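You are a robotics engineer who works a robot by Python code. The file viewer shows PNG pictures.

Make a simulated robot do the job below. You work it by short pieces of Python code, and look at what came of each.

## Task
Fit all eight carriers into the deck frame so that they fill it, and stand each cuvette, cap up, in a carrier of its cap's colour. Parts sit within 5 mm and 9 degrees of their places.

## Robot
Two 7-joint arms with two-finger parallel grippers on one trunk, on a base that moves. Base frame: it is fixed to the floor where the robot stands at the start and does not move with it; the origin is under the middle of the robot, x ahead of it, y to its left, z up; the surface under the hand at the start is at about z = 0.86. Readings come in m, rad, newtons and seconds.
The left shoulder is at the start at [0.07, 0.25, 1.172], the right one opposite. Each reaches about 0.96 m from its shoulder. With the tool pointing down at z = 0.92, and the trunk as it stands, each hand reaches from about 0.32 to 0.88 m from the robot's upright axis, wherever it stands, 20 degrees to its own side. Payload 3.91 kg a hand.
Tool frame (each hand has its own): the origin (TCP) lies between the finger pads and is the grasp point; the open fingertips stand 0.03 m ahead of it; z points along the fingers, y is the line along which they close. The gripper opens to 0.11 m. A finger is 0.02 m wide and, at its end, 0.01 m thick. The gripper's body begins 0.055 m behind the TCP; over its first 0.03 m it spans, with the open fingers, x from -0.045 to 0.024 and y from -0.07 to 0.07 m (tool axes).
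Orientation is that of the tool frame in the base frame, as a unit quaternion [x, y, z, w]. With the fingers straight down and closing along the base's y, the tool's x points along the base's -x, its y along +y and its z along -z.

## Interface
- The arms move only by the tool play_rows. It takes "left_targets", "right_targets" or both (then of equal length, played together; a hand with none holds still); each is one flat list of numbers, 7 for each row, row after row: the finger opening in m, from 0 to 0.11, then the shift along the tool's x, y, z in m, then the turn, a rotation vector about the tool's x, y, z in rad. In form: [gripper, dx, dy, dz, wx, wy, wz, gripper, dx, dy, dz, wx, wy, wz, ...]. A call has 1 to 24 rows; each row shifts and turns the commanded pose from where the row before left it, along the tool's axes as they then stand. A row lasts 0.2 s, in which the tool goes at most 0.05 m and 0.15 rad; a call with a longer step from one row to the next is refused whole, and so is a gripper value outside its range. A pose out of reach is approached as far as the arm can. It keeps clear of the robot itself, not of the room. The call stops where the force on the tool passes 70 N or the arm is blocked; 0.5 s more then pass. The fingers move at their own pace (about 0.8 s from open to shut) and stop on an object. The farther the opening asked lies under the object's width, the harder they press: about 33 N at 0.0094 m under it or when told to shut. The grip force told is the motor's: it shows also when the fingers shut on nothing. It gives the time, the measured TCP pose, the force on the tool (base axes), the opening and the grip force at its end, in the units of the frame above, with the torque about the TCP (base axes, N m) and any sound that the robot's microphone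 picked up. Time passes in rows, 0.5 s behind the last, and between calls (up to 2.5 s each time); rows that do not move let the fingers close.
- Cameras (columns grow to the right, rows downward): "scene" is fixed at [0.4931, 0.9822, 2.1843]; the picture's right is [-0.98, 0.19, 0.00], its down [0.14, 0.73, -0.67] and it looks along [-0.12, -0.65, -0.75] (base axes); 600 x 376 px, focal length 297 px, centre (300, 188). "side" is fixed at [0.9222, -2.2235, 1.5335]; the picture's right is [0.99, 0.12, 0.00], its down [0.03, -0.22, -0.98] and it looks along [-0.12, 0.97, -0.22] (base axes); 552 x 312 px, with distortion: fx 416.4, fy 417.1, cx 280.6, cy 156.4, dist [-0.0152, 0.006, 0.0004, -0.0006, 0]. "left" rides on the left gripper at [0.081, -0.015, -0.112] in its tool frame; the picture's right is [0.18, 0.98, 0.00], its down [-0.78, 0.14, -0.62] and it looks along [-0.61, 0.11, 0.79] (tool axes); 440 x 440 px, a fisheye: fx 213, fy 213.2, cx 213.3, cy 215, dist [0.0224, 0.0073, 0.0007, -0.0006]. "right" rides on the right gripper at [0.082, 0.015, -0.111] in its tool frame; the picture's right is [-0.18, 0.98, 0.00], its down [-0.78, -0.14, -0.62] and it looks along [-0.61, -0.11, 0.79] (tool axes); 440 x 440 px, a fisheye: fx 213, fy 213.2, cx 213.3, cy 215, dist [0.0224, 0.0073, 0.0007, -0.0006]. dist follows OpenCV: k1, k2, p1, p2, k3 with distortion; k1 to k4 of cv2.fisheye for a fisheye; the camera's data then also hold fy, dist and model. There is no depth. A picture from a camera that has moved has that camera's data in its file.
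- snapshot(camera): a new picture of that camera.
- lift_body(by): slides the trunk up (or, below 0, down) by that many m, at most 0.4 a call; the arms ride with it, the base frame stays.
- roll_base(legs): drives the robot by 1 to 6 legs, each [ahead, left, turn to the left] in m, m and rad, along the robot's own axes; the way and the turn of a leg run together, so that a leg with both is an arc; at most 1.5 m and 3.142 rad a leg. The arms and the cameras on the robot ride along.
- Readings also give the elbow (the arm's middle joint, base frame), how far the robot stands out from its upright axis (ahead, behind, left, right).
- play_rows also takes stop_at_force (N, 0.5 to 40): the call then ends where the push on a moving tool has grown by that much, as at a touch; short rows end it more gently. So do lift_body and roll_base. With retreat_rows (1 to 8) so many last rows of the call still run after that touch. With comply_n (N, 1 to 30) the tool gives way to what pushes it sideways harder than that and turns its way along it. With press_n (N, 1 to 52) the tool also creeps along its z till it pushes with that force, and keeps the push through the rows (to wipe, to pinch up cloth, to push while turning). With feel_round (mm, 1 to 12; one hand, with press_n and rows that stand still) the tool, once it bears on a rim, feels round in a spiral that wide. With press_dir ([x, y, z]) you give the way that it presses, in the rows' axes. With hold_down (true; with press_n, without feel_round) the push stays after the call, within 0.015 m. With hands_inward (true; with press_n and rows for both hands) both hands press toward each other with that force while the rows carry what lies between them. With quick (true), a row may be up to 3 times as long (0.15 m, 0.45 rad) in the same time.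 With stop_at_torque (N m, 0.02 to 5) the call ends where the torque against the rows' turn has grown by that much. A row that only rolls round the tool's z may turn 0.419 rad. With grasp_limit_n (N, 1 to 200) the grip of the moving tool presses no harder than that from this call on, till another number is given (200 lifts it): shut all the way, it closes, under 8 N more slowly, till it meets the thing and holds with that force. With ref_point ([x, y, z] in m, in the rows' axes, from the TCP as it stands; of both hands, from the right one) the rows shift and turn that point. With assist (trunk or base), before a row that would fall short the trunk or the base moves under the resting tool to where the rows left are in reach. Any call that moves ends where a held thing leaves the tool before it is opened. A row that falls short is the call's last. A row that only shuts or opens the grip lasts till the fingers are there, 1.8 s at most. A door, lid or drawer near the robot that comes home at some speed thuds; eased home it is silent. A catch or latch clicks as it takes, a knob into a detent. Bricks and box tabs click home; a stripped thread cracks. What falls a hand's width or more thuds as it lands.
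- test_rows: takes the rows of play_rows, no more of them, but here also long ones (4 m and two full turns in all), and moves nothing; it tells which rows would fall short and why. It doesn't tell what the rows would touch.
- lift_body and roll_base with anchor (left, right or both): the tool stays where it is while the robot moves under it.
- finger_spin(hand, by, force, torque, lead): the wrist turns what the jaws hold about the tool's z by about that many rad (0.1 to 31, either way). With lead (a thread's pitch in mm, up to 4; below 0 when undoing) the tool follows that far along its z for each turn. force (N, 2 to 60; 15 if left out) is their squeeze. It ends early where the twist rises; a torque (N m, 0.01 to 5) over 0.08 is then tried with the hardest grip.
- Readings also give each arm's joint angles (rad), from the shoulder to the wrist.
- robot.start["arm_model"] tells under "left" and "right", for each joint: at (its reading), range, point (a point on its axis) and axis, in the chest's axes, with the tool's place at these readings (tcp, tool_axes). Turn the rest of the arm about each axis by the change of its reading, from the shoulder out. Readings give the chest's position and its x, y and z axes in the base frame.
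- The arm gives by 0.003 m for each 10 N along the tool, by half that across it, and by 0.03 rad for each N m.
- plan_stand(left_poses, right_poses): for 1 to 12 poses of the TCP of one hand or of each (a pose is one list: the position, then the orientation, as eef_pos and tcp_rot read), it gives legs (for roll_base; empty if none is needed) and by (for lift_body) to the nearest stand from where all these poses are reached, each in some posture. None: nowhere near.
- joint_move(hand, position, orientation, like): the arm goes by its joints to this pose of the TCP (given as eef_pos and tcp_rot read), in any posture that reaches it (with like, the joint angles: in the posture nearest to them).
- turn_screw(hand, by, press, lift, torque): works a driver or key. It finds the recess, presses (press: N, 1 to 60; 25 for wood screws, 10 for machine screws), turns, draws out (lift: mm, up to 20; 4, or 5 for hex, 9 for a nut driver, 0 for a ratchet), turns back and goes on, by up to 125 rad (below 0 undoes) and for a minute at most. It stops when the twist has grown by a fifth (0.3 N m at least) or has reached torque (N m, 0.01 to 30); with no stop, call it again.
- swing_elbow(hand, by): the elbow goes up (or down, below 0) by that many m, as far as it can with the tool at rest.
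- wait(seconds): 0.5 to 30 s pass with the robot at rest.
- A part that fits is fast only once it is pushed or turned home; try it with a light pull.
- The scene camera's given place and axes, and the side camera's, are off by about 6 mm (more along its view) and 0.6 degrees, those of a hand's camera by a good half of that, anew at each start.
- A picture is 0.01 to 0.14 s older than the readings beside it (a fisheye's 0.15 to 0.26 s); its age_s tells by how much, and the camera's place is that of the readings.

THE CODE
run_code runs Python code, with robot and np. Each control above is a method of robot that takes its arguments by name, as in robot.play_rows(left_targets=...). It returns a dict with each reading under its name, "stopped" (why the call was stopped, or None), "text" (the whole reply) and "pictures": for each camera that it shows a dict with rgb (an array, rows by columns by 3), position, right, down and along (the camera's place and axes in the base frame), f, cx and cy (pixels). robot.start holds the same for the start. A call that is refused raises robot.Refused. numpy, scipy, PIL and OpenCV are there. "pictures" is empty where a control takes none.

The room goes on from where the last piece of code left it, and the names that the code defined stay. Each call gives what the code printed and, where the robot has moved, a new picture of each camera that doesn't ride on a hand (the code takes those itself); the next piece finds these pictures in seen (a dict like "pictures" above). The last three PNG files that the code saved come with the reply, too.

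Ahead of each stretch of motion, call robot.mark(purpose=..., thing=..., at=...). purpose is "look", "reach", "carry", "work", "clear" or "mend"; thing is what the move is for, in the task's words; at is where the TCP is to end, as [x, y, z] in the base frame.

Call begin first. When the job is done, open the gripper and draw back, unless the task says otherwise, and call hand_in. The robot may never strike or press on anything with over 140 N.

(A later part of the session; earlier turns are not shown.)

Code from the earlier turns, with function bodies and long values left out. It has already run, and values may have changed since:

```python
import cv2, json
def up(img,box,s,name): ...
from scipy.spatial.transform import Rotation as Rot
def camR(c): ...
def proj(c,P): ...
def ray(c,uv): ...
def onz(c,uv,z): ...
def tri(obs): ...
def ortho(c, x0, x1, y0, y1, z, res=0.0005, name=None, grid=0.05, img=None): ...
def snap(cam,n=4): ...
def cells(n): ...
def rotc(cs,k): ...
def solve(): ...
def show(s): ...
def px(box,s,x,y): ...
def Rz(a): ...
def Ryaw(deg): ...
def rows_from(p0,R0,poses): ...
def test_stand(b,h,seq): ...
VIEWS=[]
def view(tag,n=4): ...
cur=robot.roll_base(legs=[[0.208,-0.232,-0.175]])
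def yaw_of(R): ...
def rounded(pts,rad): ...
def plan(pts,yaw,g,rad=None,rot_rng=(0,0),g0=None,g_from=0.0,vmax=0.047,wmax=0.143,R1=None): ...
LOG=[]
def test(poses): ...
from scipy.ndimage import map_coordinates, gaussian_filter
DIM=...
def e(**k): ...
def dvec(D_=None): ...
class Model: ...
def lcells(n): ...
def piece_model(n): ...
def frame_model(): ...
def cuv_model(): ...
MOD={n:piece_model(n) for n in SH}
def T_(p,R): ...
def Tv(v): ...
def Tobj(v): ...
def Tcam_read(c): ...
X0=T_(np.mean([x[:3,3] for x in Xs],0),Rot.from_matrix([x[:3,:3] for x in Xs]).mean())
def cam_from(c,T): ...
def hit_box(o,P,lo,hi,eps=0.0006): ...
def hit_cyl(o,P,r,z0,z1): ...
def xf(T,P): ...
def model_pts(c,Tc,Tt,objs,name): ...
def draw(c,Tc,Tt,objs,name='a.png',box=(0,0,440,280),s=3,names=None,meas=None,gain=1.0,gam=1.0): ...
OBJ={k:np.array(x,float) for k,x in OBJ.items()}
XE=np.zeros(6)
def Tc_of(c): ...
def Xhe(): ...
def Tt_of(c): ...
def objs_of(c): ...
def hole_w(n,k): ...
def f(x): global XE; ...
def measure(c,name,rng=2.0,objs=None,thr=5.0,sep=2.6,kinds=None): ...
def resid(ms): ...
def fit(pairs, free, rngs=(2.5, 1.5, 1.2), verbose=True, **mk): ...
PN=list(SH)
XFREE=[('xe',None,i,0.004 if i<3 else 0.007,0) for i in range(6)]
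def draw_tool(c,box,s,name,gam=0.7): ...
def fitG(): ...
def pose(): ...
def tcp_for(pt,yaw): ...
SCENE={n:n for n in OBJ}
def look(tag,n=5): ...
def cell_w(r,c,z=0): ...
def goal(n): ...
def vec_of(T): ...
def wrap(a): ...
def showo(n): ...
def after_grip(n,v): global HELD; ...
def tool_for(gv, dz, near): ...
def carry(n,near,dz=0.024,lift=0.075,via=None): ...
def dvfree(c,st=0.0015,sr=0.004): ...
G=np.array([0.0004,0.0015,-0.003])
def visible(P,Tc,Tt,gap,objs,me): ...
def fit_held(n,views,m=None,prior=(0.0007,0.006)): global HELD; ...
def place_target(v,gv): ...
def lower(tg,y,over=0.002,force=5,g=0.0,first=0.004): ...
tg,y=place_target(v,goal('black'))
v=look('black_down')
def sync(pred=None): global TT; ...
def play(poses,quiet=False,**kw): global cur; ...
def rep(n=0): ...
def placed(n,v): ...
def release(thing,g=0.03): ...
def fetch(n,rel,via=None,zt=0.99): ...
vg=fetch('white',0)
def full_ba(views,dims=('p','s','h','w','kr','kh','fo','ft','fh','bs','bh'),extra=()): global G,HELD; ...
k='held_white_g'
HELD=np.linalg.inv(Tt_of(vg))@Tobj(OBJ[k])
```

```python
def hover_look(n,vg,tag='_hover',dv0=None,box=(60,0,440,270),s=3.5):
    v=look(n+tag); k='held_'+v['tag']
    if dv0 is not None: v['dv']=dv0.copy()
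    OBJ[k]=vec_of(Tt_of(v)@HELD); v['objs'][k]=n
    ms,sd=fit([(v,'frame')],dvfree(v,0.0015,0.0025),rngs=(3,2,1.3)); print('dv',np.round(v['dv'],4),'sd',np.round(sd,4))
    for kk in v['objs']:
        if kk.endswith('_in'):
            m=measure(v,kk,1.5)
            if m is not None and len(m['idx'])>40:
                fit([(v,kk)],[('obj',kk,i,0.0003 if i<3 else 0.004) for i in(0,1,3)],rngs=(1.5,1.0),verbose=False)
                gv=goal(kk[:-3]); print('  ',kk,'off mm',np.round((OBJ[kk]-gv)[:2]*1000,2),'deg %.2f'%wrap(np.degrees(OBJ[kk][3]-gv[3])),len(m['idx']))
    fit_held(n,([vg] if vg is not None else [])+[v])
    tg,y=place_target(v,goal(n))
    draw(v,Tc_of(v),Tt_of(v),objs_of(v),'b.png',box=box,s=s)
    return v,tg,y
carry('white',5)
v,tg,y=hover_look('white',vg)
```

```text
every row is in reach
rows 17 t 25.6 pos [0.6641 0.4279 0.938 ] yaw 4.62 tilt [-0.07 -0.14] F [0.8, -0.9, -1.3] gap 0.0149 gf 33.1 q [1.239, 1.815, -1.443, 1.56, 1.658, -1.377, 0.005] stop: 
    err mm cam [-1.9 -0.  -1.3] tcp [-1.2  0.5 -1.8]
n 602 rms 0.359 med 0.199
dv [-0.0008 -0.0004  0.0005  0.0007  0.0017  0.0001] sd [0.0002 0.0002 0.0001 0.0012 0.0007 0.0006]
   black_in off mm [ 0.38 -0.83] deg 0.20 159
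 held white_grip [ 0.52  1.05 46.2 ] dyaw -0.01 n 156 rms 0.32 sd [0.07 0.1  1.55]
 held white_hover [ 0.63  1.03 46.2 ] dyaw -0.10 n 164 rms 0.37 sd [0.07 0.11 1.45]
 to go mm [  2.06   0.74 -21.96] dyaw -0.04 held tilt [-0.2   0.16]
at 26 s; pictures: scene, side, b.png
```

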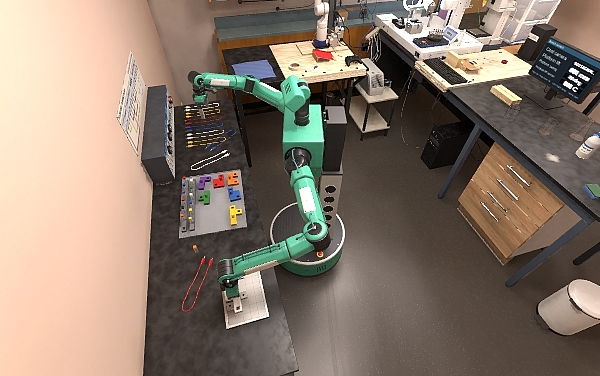

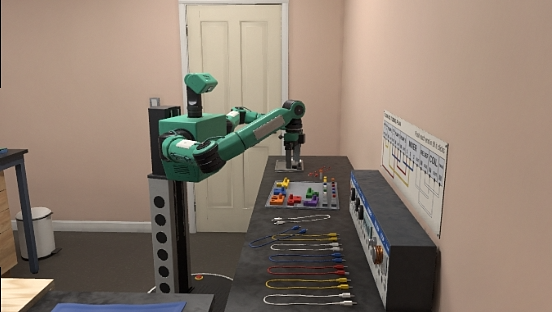

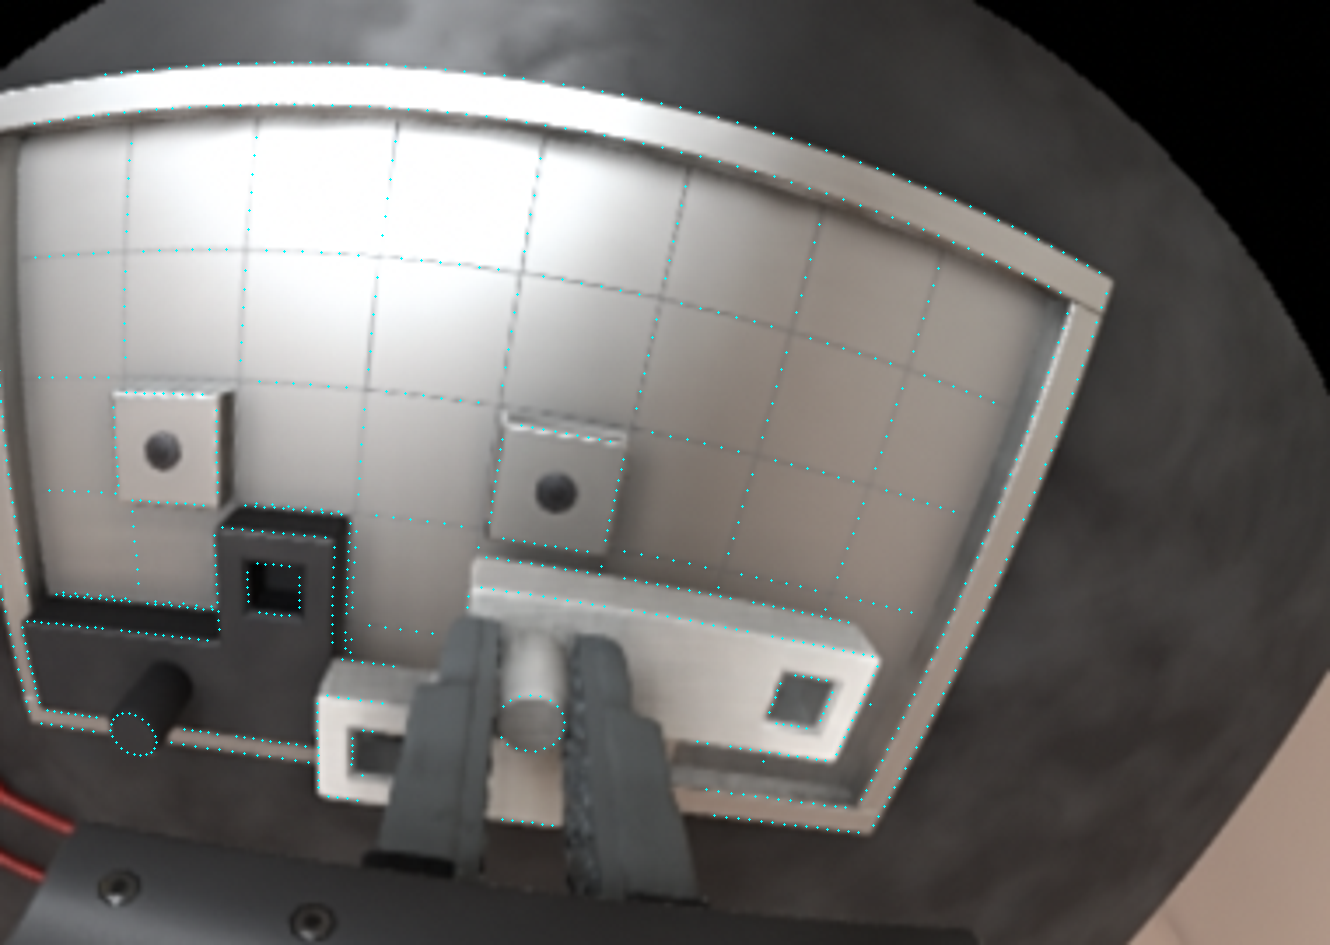

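```python
robot.mark(purpose='carry',thing='white carrier',at=list(map(float,tg)))
dz=lower(tg,y)
v,tg2,y2=hover_look('white',None,'_down',v['dv'])
```

```text
rows 5 t 27.4 pos [0.6664 0.4293 0.916 ] yaw 4.71 tilt [ 0.35 -0.03] F [-0.3, -0.4, -0.5] gap 0.0149 gf 33.2 q [1.216, 1.801, -1.48, 1.548, 1.658, -1.311, 0.003] stop: stopped in row 5 (left hand): the force on the tool changed by as much
    err mm cam [1.  0.4 2.1] tcp [-0.3  1.   1.8]
  above goal mm -0.08
n 568 rms 0.370 med 0.196
dv [-0.0011 -0.0018 -0.0004  0.0013  0.0017  0.0009] sd [0.0001 0.0002 0.0001 0.001  0.0006 0.0005]
   black_in off mm [ 0.48 -1.02] deg 0.14 176
 held white_down [ 0.67  1.04 46.2 ] dyaw -0.13 n 150 rms 0.38 sd [0.08 0.11 1.56]
 to go mm [-0.79  0.13 -0.44] dyaw 0.07 held tilt [ 0.16 -0.35]
at 27 s; pictures: scene, side, b.png
```

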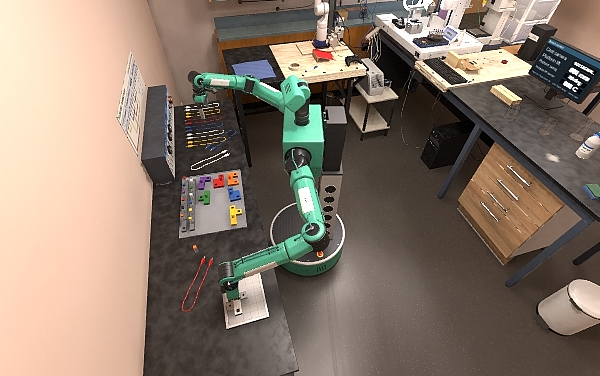

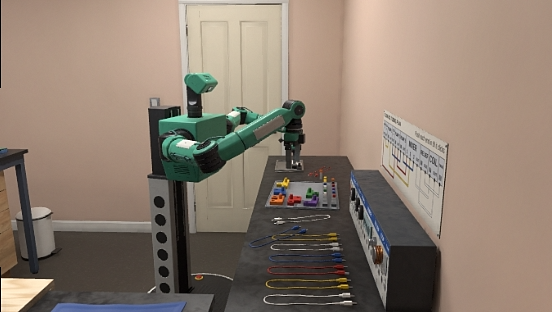

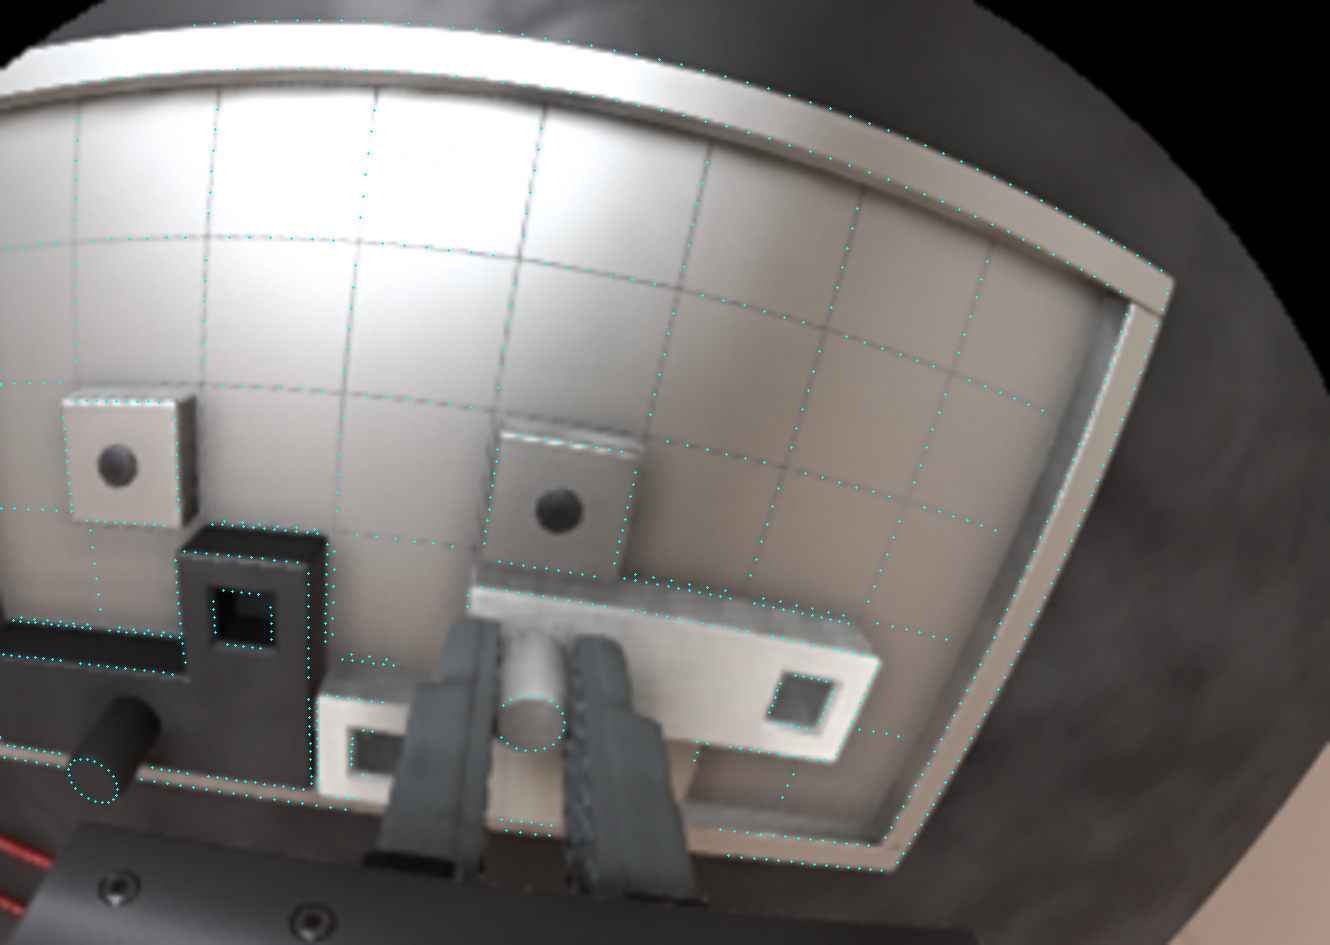

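```python
placed('white',v)
release('white carrier')
vg=fetch('green',0)
assert 0.012<cur['left_finger_gap']<0.017
carry('green',-85,dz=0.028)
v,tg,y=hover_look('green',vg)
```

```text
rows 19 t 33.1 pos [ 0.8056 -0.1838  0.916 ] yaw -0.76 tilt [-0.13  0.08] F [-0.2, -0.9, 1.8] gap 0.0146 gf 33.2 q [1.293, 0.675, -1.36, 1.728, 1.363, -1.641, 1.192] stop: 
    err mm cam [-2.4  0.9  0.2] tcp [-0.2  1.  -0.8]
n 461 rms 0.330 med 0.136
dv [-0.0034  0.0007  0.0021  0.0034 -0.0006 -0.0015]
n 119 rms 0.298 med 0.121
moved by grip mm [-0.08 -2.08] deg 0.66 sd [0.0001 0.0001 0.002 ]
in tool [-0.0002  0.0011  0.0475]
every row is in reach
rows 17 t 37.5 pos [0.6354 0.3936 0.9444] yaw -84.91 tilt [-0.    0.13] F [-0.3, -0.3, -0.6] gap 0.0146 gf 33.2 q [1.251, 1.892, -1.456, 1.728, 1.635, -1.367, -1.464] stop: 
    err mm cam [ 2.3 -0.9  0.8] tcp [ 1.6 -0.4  0.4]
n 454 rms 0.368 med 0.188
dv [-0.0012 -0.0033 -0.0001  0.0008 -0.0017 -0.0015] sd [0.0003 0.0002 0.0001 0.0011 0.0012 0.001 ]
   white_in off mm [0.75 0.04] deg 0.00 190
 held green_grip [-0.25  1.02 47.5 ] dyaw -0.01 n 119 rms 0.28 sd [0.06 0.12 1.9 ]
 held green_hover [-0.38  1.15 47.5 ] dyaw 0.09 n 107 rms 0.35 sd [0.12 0.09 2.58]
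 to go mm [ -0.06  -1.49 -26.82] dyaw -0.10 held tilt [-0.29  0.18]
at 38 s; pictures: scene, side, a.png, b.png
```

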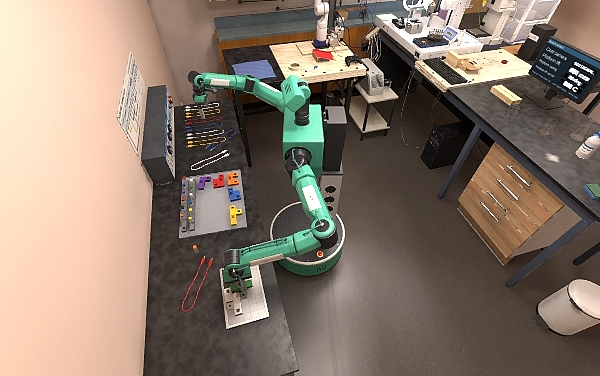

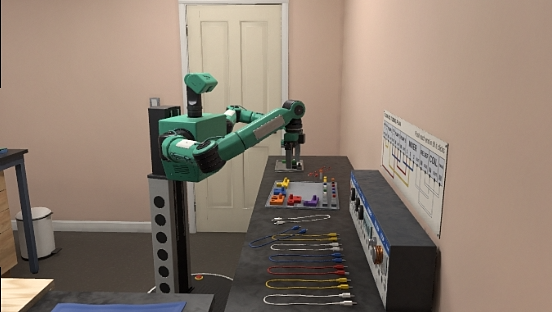

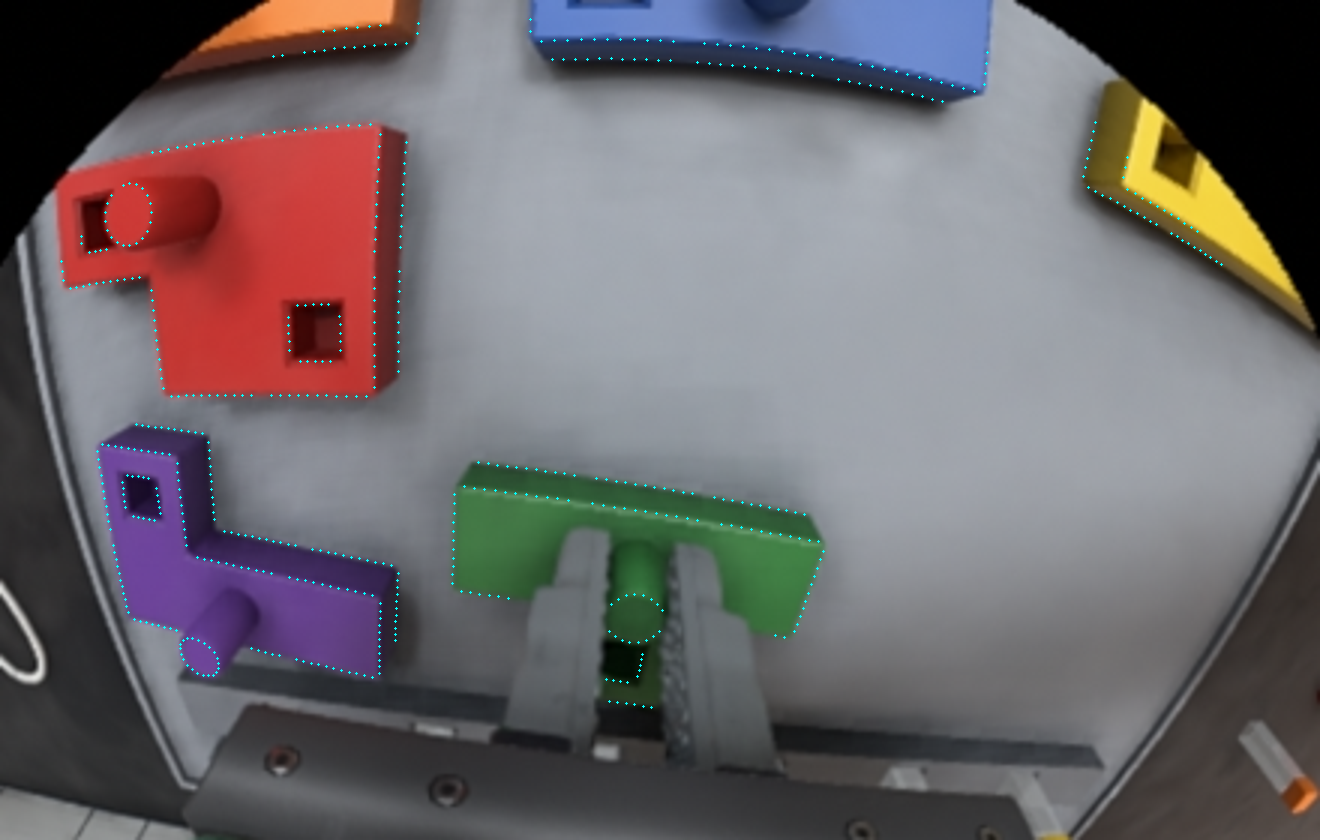

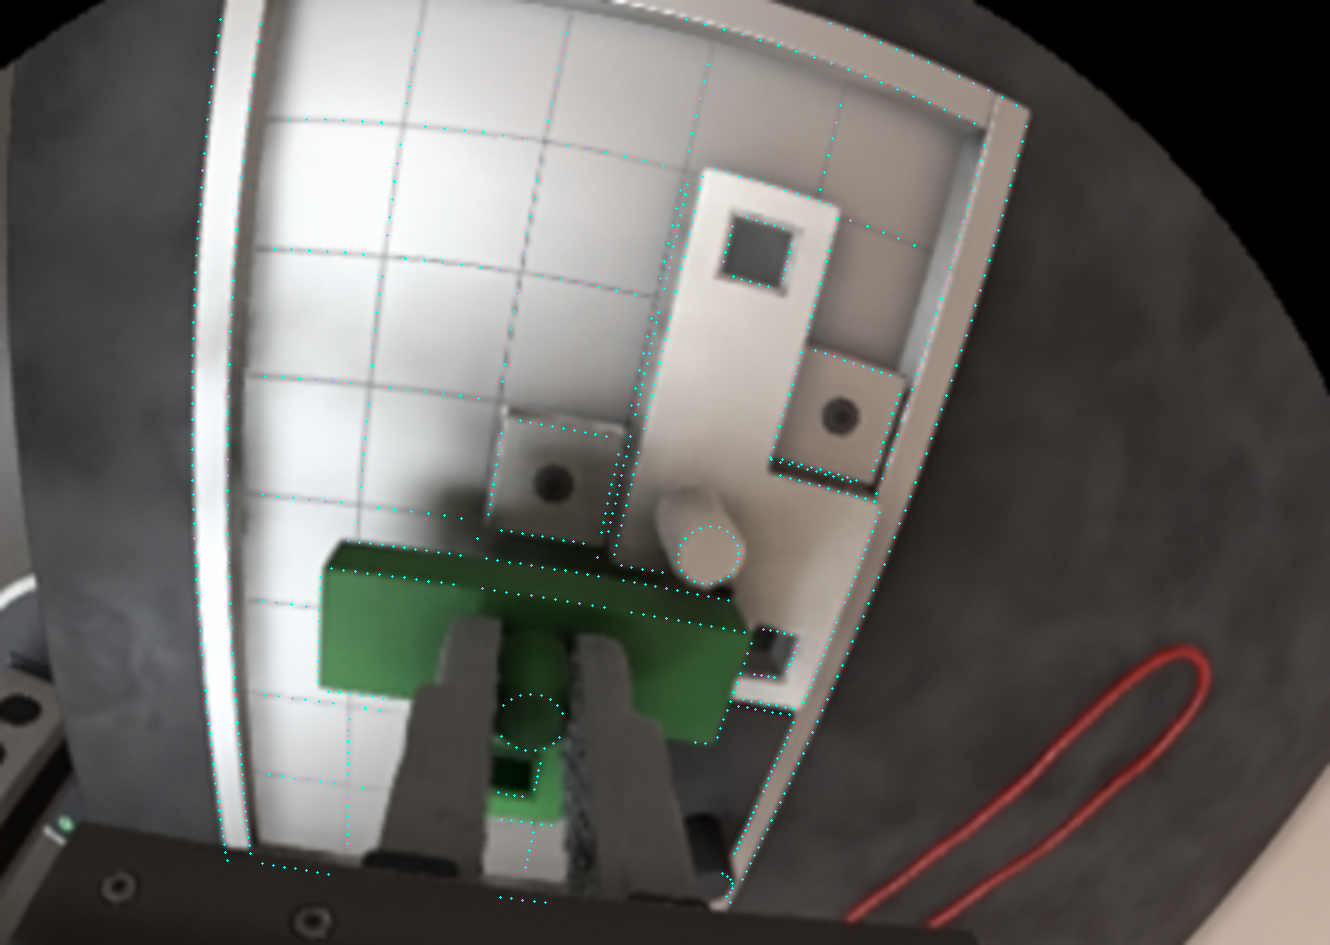

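```python
tg=tg+[0.0004,-0.0004,0]
robot.mark(purpose='carry',thing='green carrier',at=list(map(float,tg)))
dz=lower(tg,y)
v,tg2,y2=hover_look('green',None,'_down',v['dv'])
```

```text
rows 6 t 39.5 pos [0.6365 0.3939 0.9183] yaw -85.26 tilt [-0.11 -0.17] F [-0.2, 0.8, -1.8] gap 0.0146 gf 32.7 q [1.227, 1.876, -1.503, 1.714, 1.639, -1.299, -1.475] stop: stopped in row 6 (left hand): the force on the tool changed by as much
    err mm cam [0.6 1.7 2.5] tcp [1.  2.5 3. ]
  above goal mm 0.79
n 299 rms 0.335 med 0.200
dv [ 0.0003 -0.0037 -0.0016  0.0005 -0.0021 -0.004 ] sd [0.0003 0.0002 0.0001 0.0011 0.0012 0.0011]
   white_in off mm [0.9  0.33] deg -0.02 157
 held green_down [-0.3   1.36 47.5 ] dyaw 0.06 n 80 rms 0.42 sd [0.12 0.1  2.97]
 to go mm [-0.83 -3.27 -1.  ] dyaw 0.16 held tilt [-0.61  0.43]
at 40 s; pictures: scene, side, b.png
```

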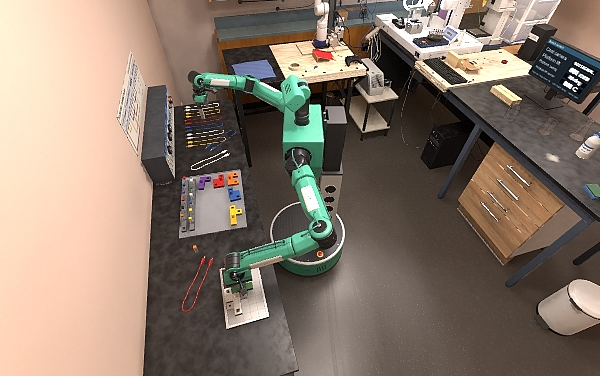

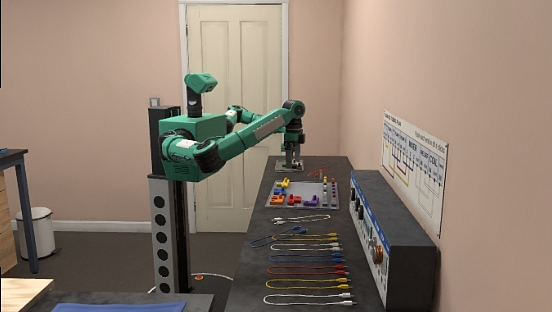

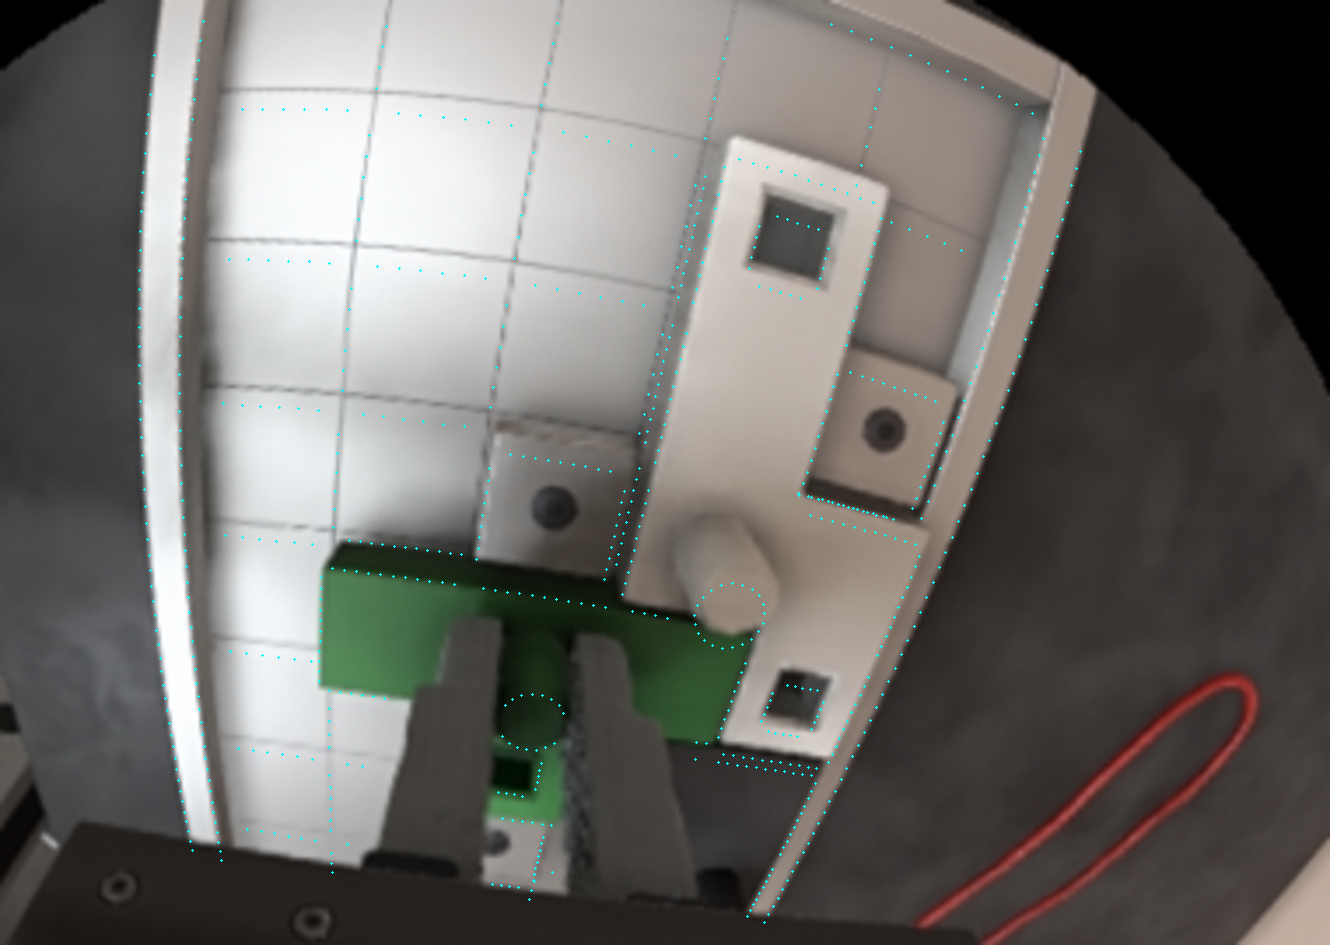

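```python
def score_maps(c):
    if 'gm' not in c:
        I=c['imgf']; gx=np.stack([gaussian_filter(I[...,k],0.9,order=(0,1)) for k in range(3)],-1); gy=np.stack([gaussian_filter(I[...,k],0.9,order=(1,0)) for k in range(3)],-1)
        l=I.mean(-1); c['gm']=(gx,gy,gaussian_filter(l,1.0,order=(0,2)),gaussian_filter(l,1.0,order=(1,1)),gaussian_filter(l,1.0,order=(2,0)))
    return c['gm']
def edge_score(c,cc,P,N,isl,D):
    gx,gy,hxx,hxy,hyy=score_maps(c)
    uv=proj(cc,P[None]+D[:,None]).astype(np.float32); rm=lambda A: cv2.remap(A,uv[...,0],uv[...,1],cv2.INTER_LINEAR)
    g=np.linalg.norm(rm(gx)*N[None,:,0,None]+rm(gy)*N[None,:,1,None],axis=-1)/1.73
    if isl.any():
        h=rm(hxx)*N[:,0]**2+2*rm(hxy)*N[:,0]*N[:,1]+rm(hyy)*N[:,1]**2; g=np.where(isl[None],np.maximum(h,0)*3,g)
    return np.log1p(g/3).mean(1)
def gather(c,names,kinds=None):
    objs=objs_of(c); Ps=[];Ns=[];K=[]
    for n in names:
        ok,uv,tv,f1,f2,P=model_pts(c,Tc_of(c),Tt_of(c),objs,n); kd=MOD[objs[n][0]].kind
        if kinds is not None: ok&=np.isin(kd,kinds)
        Ps.append(P[ok]); Ns.append(np.stack([-tv[ok,1],tv[ok,0]],1)); K.append(kd[ok]=='line')
    return np.concatenate(Ps),np.concatenate(Ns),np.concatenate(K)
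def coarse(c,names,r=0.005,rz=0.003):
    P,N,K=gather(c,names); a=np.arange(-r,r+1e-6,0.0006); b=np.arange(-rz,rz+1e-6,0.001)
    D=np.stack(np.meshgrid(a,a,b),-1).reshape(-1,3); sc=edge_score(c,cam_from(c,Tc_of(c)),P,N,K,D); d=D[sc.argmax()]
    c['dv'][:3]-=Tc_of(c)[:3,:3].T@d; return d
def look(tag,n=5):
    c=view(tag,n); c['dv']=np.zeros(6); c['Tcam']=Tcam_read(c); c['Tr']=TT@X0; c['objs']=dict(SCENE); c['log']=len(LOG)-1; return c
def locate(v,n,vg,box=(60,0,440,270),s=3.5):
    k='held_'+v['tag']; OBJ[k]=vec_of(Tt_of(v)@HELD); v['objs'][k]=n
    ins=[kk for kk in v['objs'] if kk.endswith('_in')]
    coarse(v,['frame']+ins); OBJ[k]=vec_of(Tt_of(v)@HELD)
    ins=[kk for kk in ins if (lambda m: m is not None and len(m['idx'])>40)(measure(v,kk,1.5))]
    ms,sd=fit([(v,kk) for kk in ['frame']+ins],dvfree(v,0.0015,0.0025)+[('obj',kk,i,0.0002 if i<3 else 0.003) for kk in ins for i in(0,1,3)],rngs=(2,1.5,1.1)); print('dv',np.round(v['dv'],4),'sd',np.round(sd[:6],4))
    for kk in ins:
        gv=goal(kk[:-3]); print('  ',kk,'off mm',np.round((OBJ[kk]-gv)[:2]*1000,2),'deg %.2f'%wrap(np.degrees(OBJ[kk][3]-gv[3])))
    fit_held(n,([vg] if vg is not None else [])+[v])
    tg,y=place_target(v,goal(n))
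    draw(v,Tc_of(v),Tt_of(v),objs_of(v),'b.png',box=box,s=s)
    return v,tg,y
def hover_look(n,vg,tag='_hover',dv0=None): return locate(look(n+tag),n,vg)
OBJ['white_in'][:2]=goal('white')[:2]+[0.00075,0]
v['dv']=np.zeros(6); v['Tcam']=v['Tr']; v['Tr']=TT@X0
locate(v,'green',None)
for c in VIEWS:
    T=Tt_of(c); Tc=Tcam_read(c)@np.linalg.inv(X0)
    print(c['tag'].ljust(12),'vision',np.round(T[:3,3],4),'tilt',np.round(np.degrees(T[:2,2]),2),'cam-vis',np.round((Tc-T)[:3,3]*1000,1),'tcp-vis',np.round((c['tp']-T[:3,3])*1000,1))
```

```text
n 590 rms 0.318 med 0.128
dv [-0.0009 -0.0005  0.0014  0.     -0.0017 -0.0019] sd [0.0002 0.0002 0.0001 0.001  0.0009 0.0008]
   white_in off mm [0.85 0.01] deg -0.04
 held green_down [-0.42  1.39 47.5 ] dyaw -0.12 n 92 rms 0.40 sd [0.12 0.08 2.68]
 to go mm [-1.25  1.08 -0.88] dyaw 0.32 held tilt [-0.68  0.29]
start        vision [0.6122 0.324  1.1191] tilt [-0.16 -0.06] cam-vis [ 0.1 -0.1 -0.5] tcp-vis [ 0.3  0.8 -0.6]
mat0         vision [ 0.8476 -0.0436  1.1193] tilt [-0.25 -0.1 ] cam-vis [ 0.9 -1.9  0. ] tcp-vis [ 0.4 -2.7 -1.5]
black_pre    vision [ 0.8054 -0.0712  0.987 ] tilt [ 0.1  -0.04] cam-vis [-0.1  0.3 -0.7] tcp-vis [-0.8 -0.1  0.2]
black_grip   vision [ 0.801  -0.0706  0.9159] tilt [-0.02  0.36] cam-vis [ 0.1  0.4 -0.6] tcp-vis [0.6 0.7 0.3]
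black_hover  vision [0.7087 0.3379 0.9383] tilt [ 0.19 -0.16] cam-vis [-0.4  0.4  0.5] tcp-vis [0.  0.4 0.9]
black_down   vision [0.7068 0.3371 0.9176] tilt [-0.08  0.13] cam-vis [-0.4 -0.3  0.5] tcp-vis [0.3 1.  0.6]
white_grip   vision [ 0.7204 -0.1765  0.9136] tilt [-0.1  -0.03] cam-vis [-0.7  0.9  0.9] tcp-vis [-2.8  1.1  0.4]
white_hover  vision [0.663  0.4273 0.9367] tilt [-0.25 -0.24] cam-vis [-0.1  0.5  0.7] tcp-vis [0.6 1.  0.3]
white_down   vision [0.6656 0.4276 0.9152] tilt [0.25 0.12] cam-vis [1.5 1.4 0.9] tcp-vis [0.2 2.  0.6]
green_grip   vision [ 0.8058 -0.1866  0.9149] tilt [-0.47  0.09] cam-vis [-2.   3.2  1.5] tcp-vis [0.2 3.3 0.4]
green_hover  vision [0.6346 0.3953 0.9429] tilt [-0.14  0.19] cam-vis [ 2.1 -2.3  2. ] tcp-vis [ 1.4 -1.8  1.6]
green_down   vision [0.6355 0.3932 0.9169] tilt [-0.25 -0.21] cam-vis [0.8 0.3 1.1] tcp-vis [1.2 1.1 1.7]
at 40 s; pictures: b.png
```

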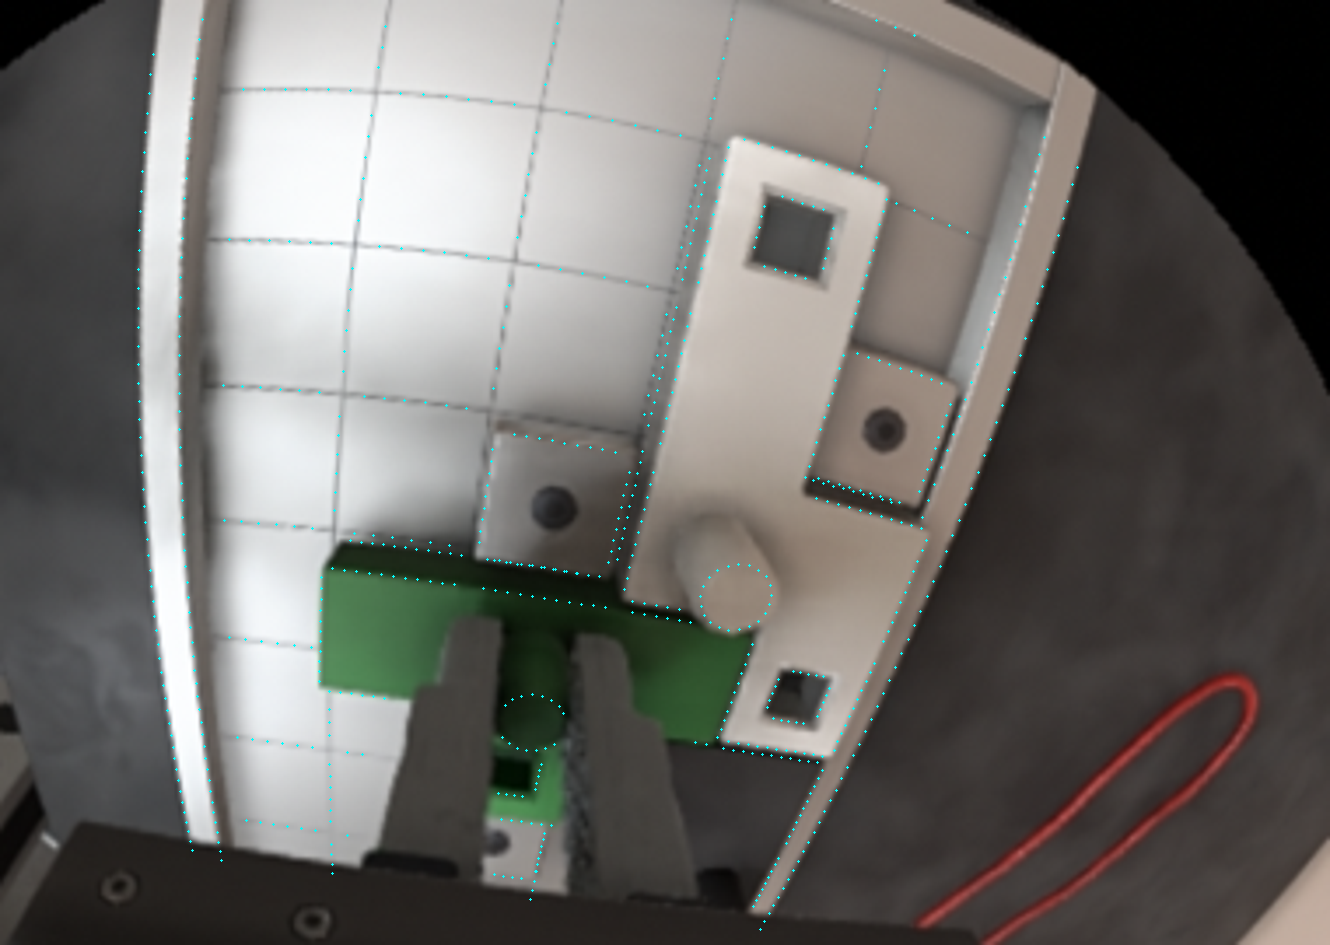

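```python
PK=np.diag([0.0015**2]*3+[0.003**2]*3)
def skew(a): return np.array([[0,-a[2],a[1]],[a[2],0,-a[0]],[-a[1],a[0],0]])
def kupd(Tm,sp,st,sy):
    global TT,PK
    z=np.r_[(Tm-TT)[:3,3],Rot.from_matrix(Tm[:3,:3]@TT[:3,:3].T).as_rotvec()]
    K=PK@np.linalg.inv(PK+np.diag([sp**2]*3+[st**2]*2+[sy**2])); x=K@z; PK=(np.eye(6)-K)@PK
    TT=T_(TT[:3,3]+x[:3],Rot.from_rotvec(x[3:])*Rot.from_matrix(TT[:3,:3])); return z
def vis_upd(v):
    z=kupd(Tt_of(v),0.0006,0.004,0.002); print('  seen-commanded mm',np.round(z[:3]*1000,2),'deg',np.round(np.degrees(z[3:]),2)); v['inn']=z; v['TT']=TT.copy()
def play(poses,quiet=False,**kw):
    global cur,TT,PK
    p0,R0=pose(); rows=rows_from(p0,R0,poses)
    for i in range(0,len(rows),24*7):
        cur=robot.play_rows(left_targets=rows[i:i+24*7],**kw)
        if cur['stopped']: break
    Tc=Tcam_read(robot.snapshot(camera='left')['pictures']['left'])@np.linalg.inv(X0); Tr=T_(cur['left_eef_pos'],Rot.from_quat(cur['left_tcp_rot']))
    Tm=T_((Tc[:3,3]+Tr[:3,3])/2,Rot.from_matrix([Tc[:3,:3],Tr[:3,:3]]).mean())
    TT=T_(poses[-1][1],poses[-1][2]); D=TT[:3,3]-p0; F=np.eye(6); F[:3,3:]=-skew(D); ln=np.linalg.norm(D)
    PK=F@PK@F.T+np.diag([(0.0001+0.001*ln)**2]*3+[(0.0005*ln)**2]*3)
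    if cur['stopped'] or 'press_n' in kw or 'comply_n' in kw:
        PK[2,2]+=0.01**2
        if np.linalg.norm((Tm-TT)[:2,3])>0.005 or 'stop_at_force' not in kw: PK+=np.diag([0.05**2]*3+[0.05**2]*3)
    z=kupd(Tm,0.0018,0.005,0.003)
    LOG.append(dict({k:x for k,x in cur.items() if k!='pictures'},Tc=Tc,Tr=Tr,tgt=poses[-1],rows=rows))
    if not quiet: rep(len(poses)); print('    read-commanded mm',np.round(z[:3]*1000,1),'deg',np.round(np.degrees(z[3:]),2))
    return cur
TT=T_([tg[0],tg[1],0.9175],Ryaw(y)); vis_upd(v)
def hover_look(n,vg,tag='_hover',box=(60,0,440,270),s=3.5):
    v=look(n+tag)
    k='held_'+v['tag']; OBJ[k]=vec_of(Tt_of(v)@HELD); v['objs'][k]=n
    ins=[kk for kk in v['objs'] if kk.endswith('_in')]
    coarse(v,['frame']+ins); OBJ[k]=vec_of(Tt_of(v)@HELD)
    ins=[kk for kk in ins if (lambda m: m is not None and len(m['idx'])>40)(measure(v,kk,1.5))]
    ms,sd=fit([(v,kk) for kk in ['frame']+ins],dvfree(v,0.002,0.004)+[('obj',kk,i,0.0002 if i<3 else 0.003) for kk in ins for i in(0,1,3)],rngs=(2,1.5,1.1))
    vis_upd(v)
    for kk in ins:
        gv=goal(kk[:-3]); print('  ',kk,'off mm',np.round((OBJ[kk]-gv)[:2]*1000,2),'deg %.2f'%wrap(np.degrees(OBJ[kk][3]-gv[3])))
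    fit_held(n,([vg] if vg is not None else [])+[v])
    tg,y=place_target(v,goal(n))
    draw(v,Tc_of(v),Tt_of(v),objs_of(v),'b.png',box=box,s=s)
    return v,tg,y
def fetch(n,rel,via=None,zt=0.99):
    o=OBJ[n]; yw=np.degrees(o[3])+rel; p,_=pose()
    tg=tcp_for([o[0],o[1],o[2]+DIM['h']+0.005+0.03],yw)
    pts=[[p[0],p[1],zt]]+([[*via,zt]] if via else [])+[[tg[0],tg[1],zt],tg]
    rad=[(0.04,0.06)]+([(0.2,0.2)] if via else [])+[(0.06,0.035)]
    ps=plan(pts,yw,0.036,rad=rad,rot_rng=(0.04,0.04),g0=0.03,g_from=0.06)+[(0.0,tg,Ryaw(yw))]
    t=test(ps)
    if 'every row' not in t: print(t); raise RuntimeError
    robot.mark(purpose='reach',thing=n+' carrier',at=list(map(float,tg)))
    play(ps)
    v=look(n+'_grip'); others=[k for k in v['objs'] if k in PN and k!=n]
    ms=[m for m in (measure(v,k,2.5) for k in others) if m is not None]
    if sum(len(m['idx']) for m in ms)>100:
        coarse(v,[m['name'] for m in ms]); fit([(v,m['name']) for m in ms],dvfree(v,0.0015,0.003),rngs=(2,1.3)); vis_upd(v)
    after_grip(n,v); draw(v,Tc_of(v),Tt_of(v),objs_of(v),'a.png'); return v
def after_grip(n,v):
    global HELD
    k='held_'+n+'_g'; OBJ[k]=OBJ[n].copy(); SCENE.pop(n,None); v['objs'].pop(n,None); v['objs'][k]=n
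    H=np.linalg.inv(Tt_of(v))@Tobj(OBJ[k]); H[1,3]=G[1]; OBJ[k]=vec_of(Tt_of(v)@H)
    P,N,K=gather(v,[k]); a=np.arange(-0.003,0.0031,0.0005); D=np.stack(np.meshgrid(a,a,a[2:-2]),-1).reshape(-1,3)
    OBJ[k][:3]+=D[edge_score(v,cam_from(v,Tc_of(v)),P,N,K,D).argmax()]
    ms,sd=fit([(v,k)],[('obj',k,i,0.002 if i<3 else 0.03) for i in(0,1,3)]+[('obj',k,2,0.0007,OBJ[n][2])])
    print('moved by grip mm',np.round((OBJ[k]-OBJ[n])[:3]*1000,2),'deg %.2f'%np.degrees(OBJ[k][3]-OBJ[n][3]),'sd',np.round(sd,4))
    HELD=np.linalg.inv(Tt_of(v))@Tobj(OBJ[k]); print('in tool',np.round(HELD[:3,3],4))
placed('green',v)
release('green carrier')
vg=fetch('orange',0,via=(0.70,0.05))
assert 0.012<cur['left_finger_gap']<0.017
carry('orange',-85,dz=0.028,via=(0.69,0.0))
v,tg,y=hover_look('orange',vg)
```

```text
seen-commanded mm [-0.19  1.37 -0.56] deg [-0.21  0.25 -0.22]
rows 21 t 45.5 pos [ 0.6708 -0.3052  0.9161] yaw 1.60 tilt [-0.    0.01] F [0.7, -1.1, 0.9] gap 0.0147 gf 32.9 q [1.285, 0.433, -1.421, 1.939, 1.332, -1.688, 1.682] stop: 
    read-commanded mm [ 0.5 -2.1  0. ] deg [ 0.07  0.01 -0.08]
n 402 rms 0.307 med 0.163
  seen-commanded mm [ 1.31 -5.35  0.35] deg [ 0.22 -0.04 -0.11]
n 194 rms 0.291 med 0.102
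moved by grip mm [ 0.38 -5.42  0.28] deg -2.95 sd [0.0001 0.0001 0.0014 0.0002]
in tool [0.0014 0.0011 0.0488]
every row is in reach
rows 17 t 50.0 pos [0.6438 0.2975 0.9455] yaw -81.54 tilt [0.01 0.01] F [-0.3, 1.0, -0.5] gap 0.0147 gf 32.9 q [1.267, 1.857, -1.442, 1.943, 1.588, -1.386, -1.152] stop: 
    read-commanded mm [-1.1  5.   0.3] deg [ 0.13 -0.07 -0.11]
n 590 rms 0.284 med 0.129
  seen-commanded mm [-2.15  5.42 -0.28] deg [-0.05  0.03 -0.08]
   black_in off mm [ 0.29 -0.84] deg 0.10
   white_in off mm [0.89 0.04] deg -0.05
   green_in off mm [ 0.76 -0.98] deg -0.39
 held orange_grip [ 1.41  1.14 48.8 ] dyaw -0.00 n 197 rms 0.32 sd [0.05 0.06 1.38]
 held orange_hover [ 1.32  1.21 48.8 ] dyaw 0.10 n 200 rms 0.34 sd [0.07 0.07 1.72]
 to go mm [  2.3   -6.26 -27.83] dyaw 0.03 held tilt [-0.03  0.25]
at 50 s; pictures: scene, side, a.png, b.png
```

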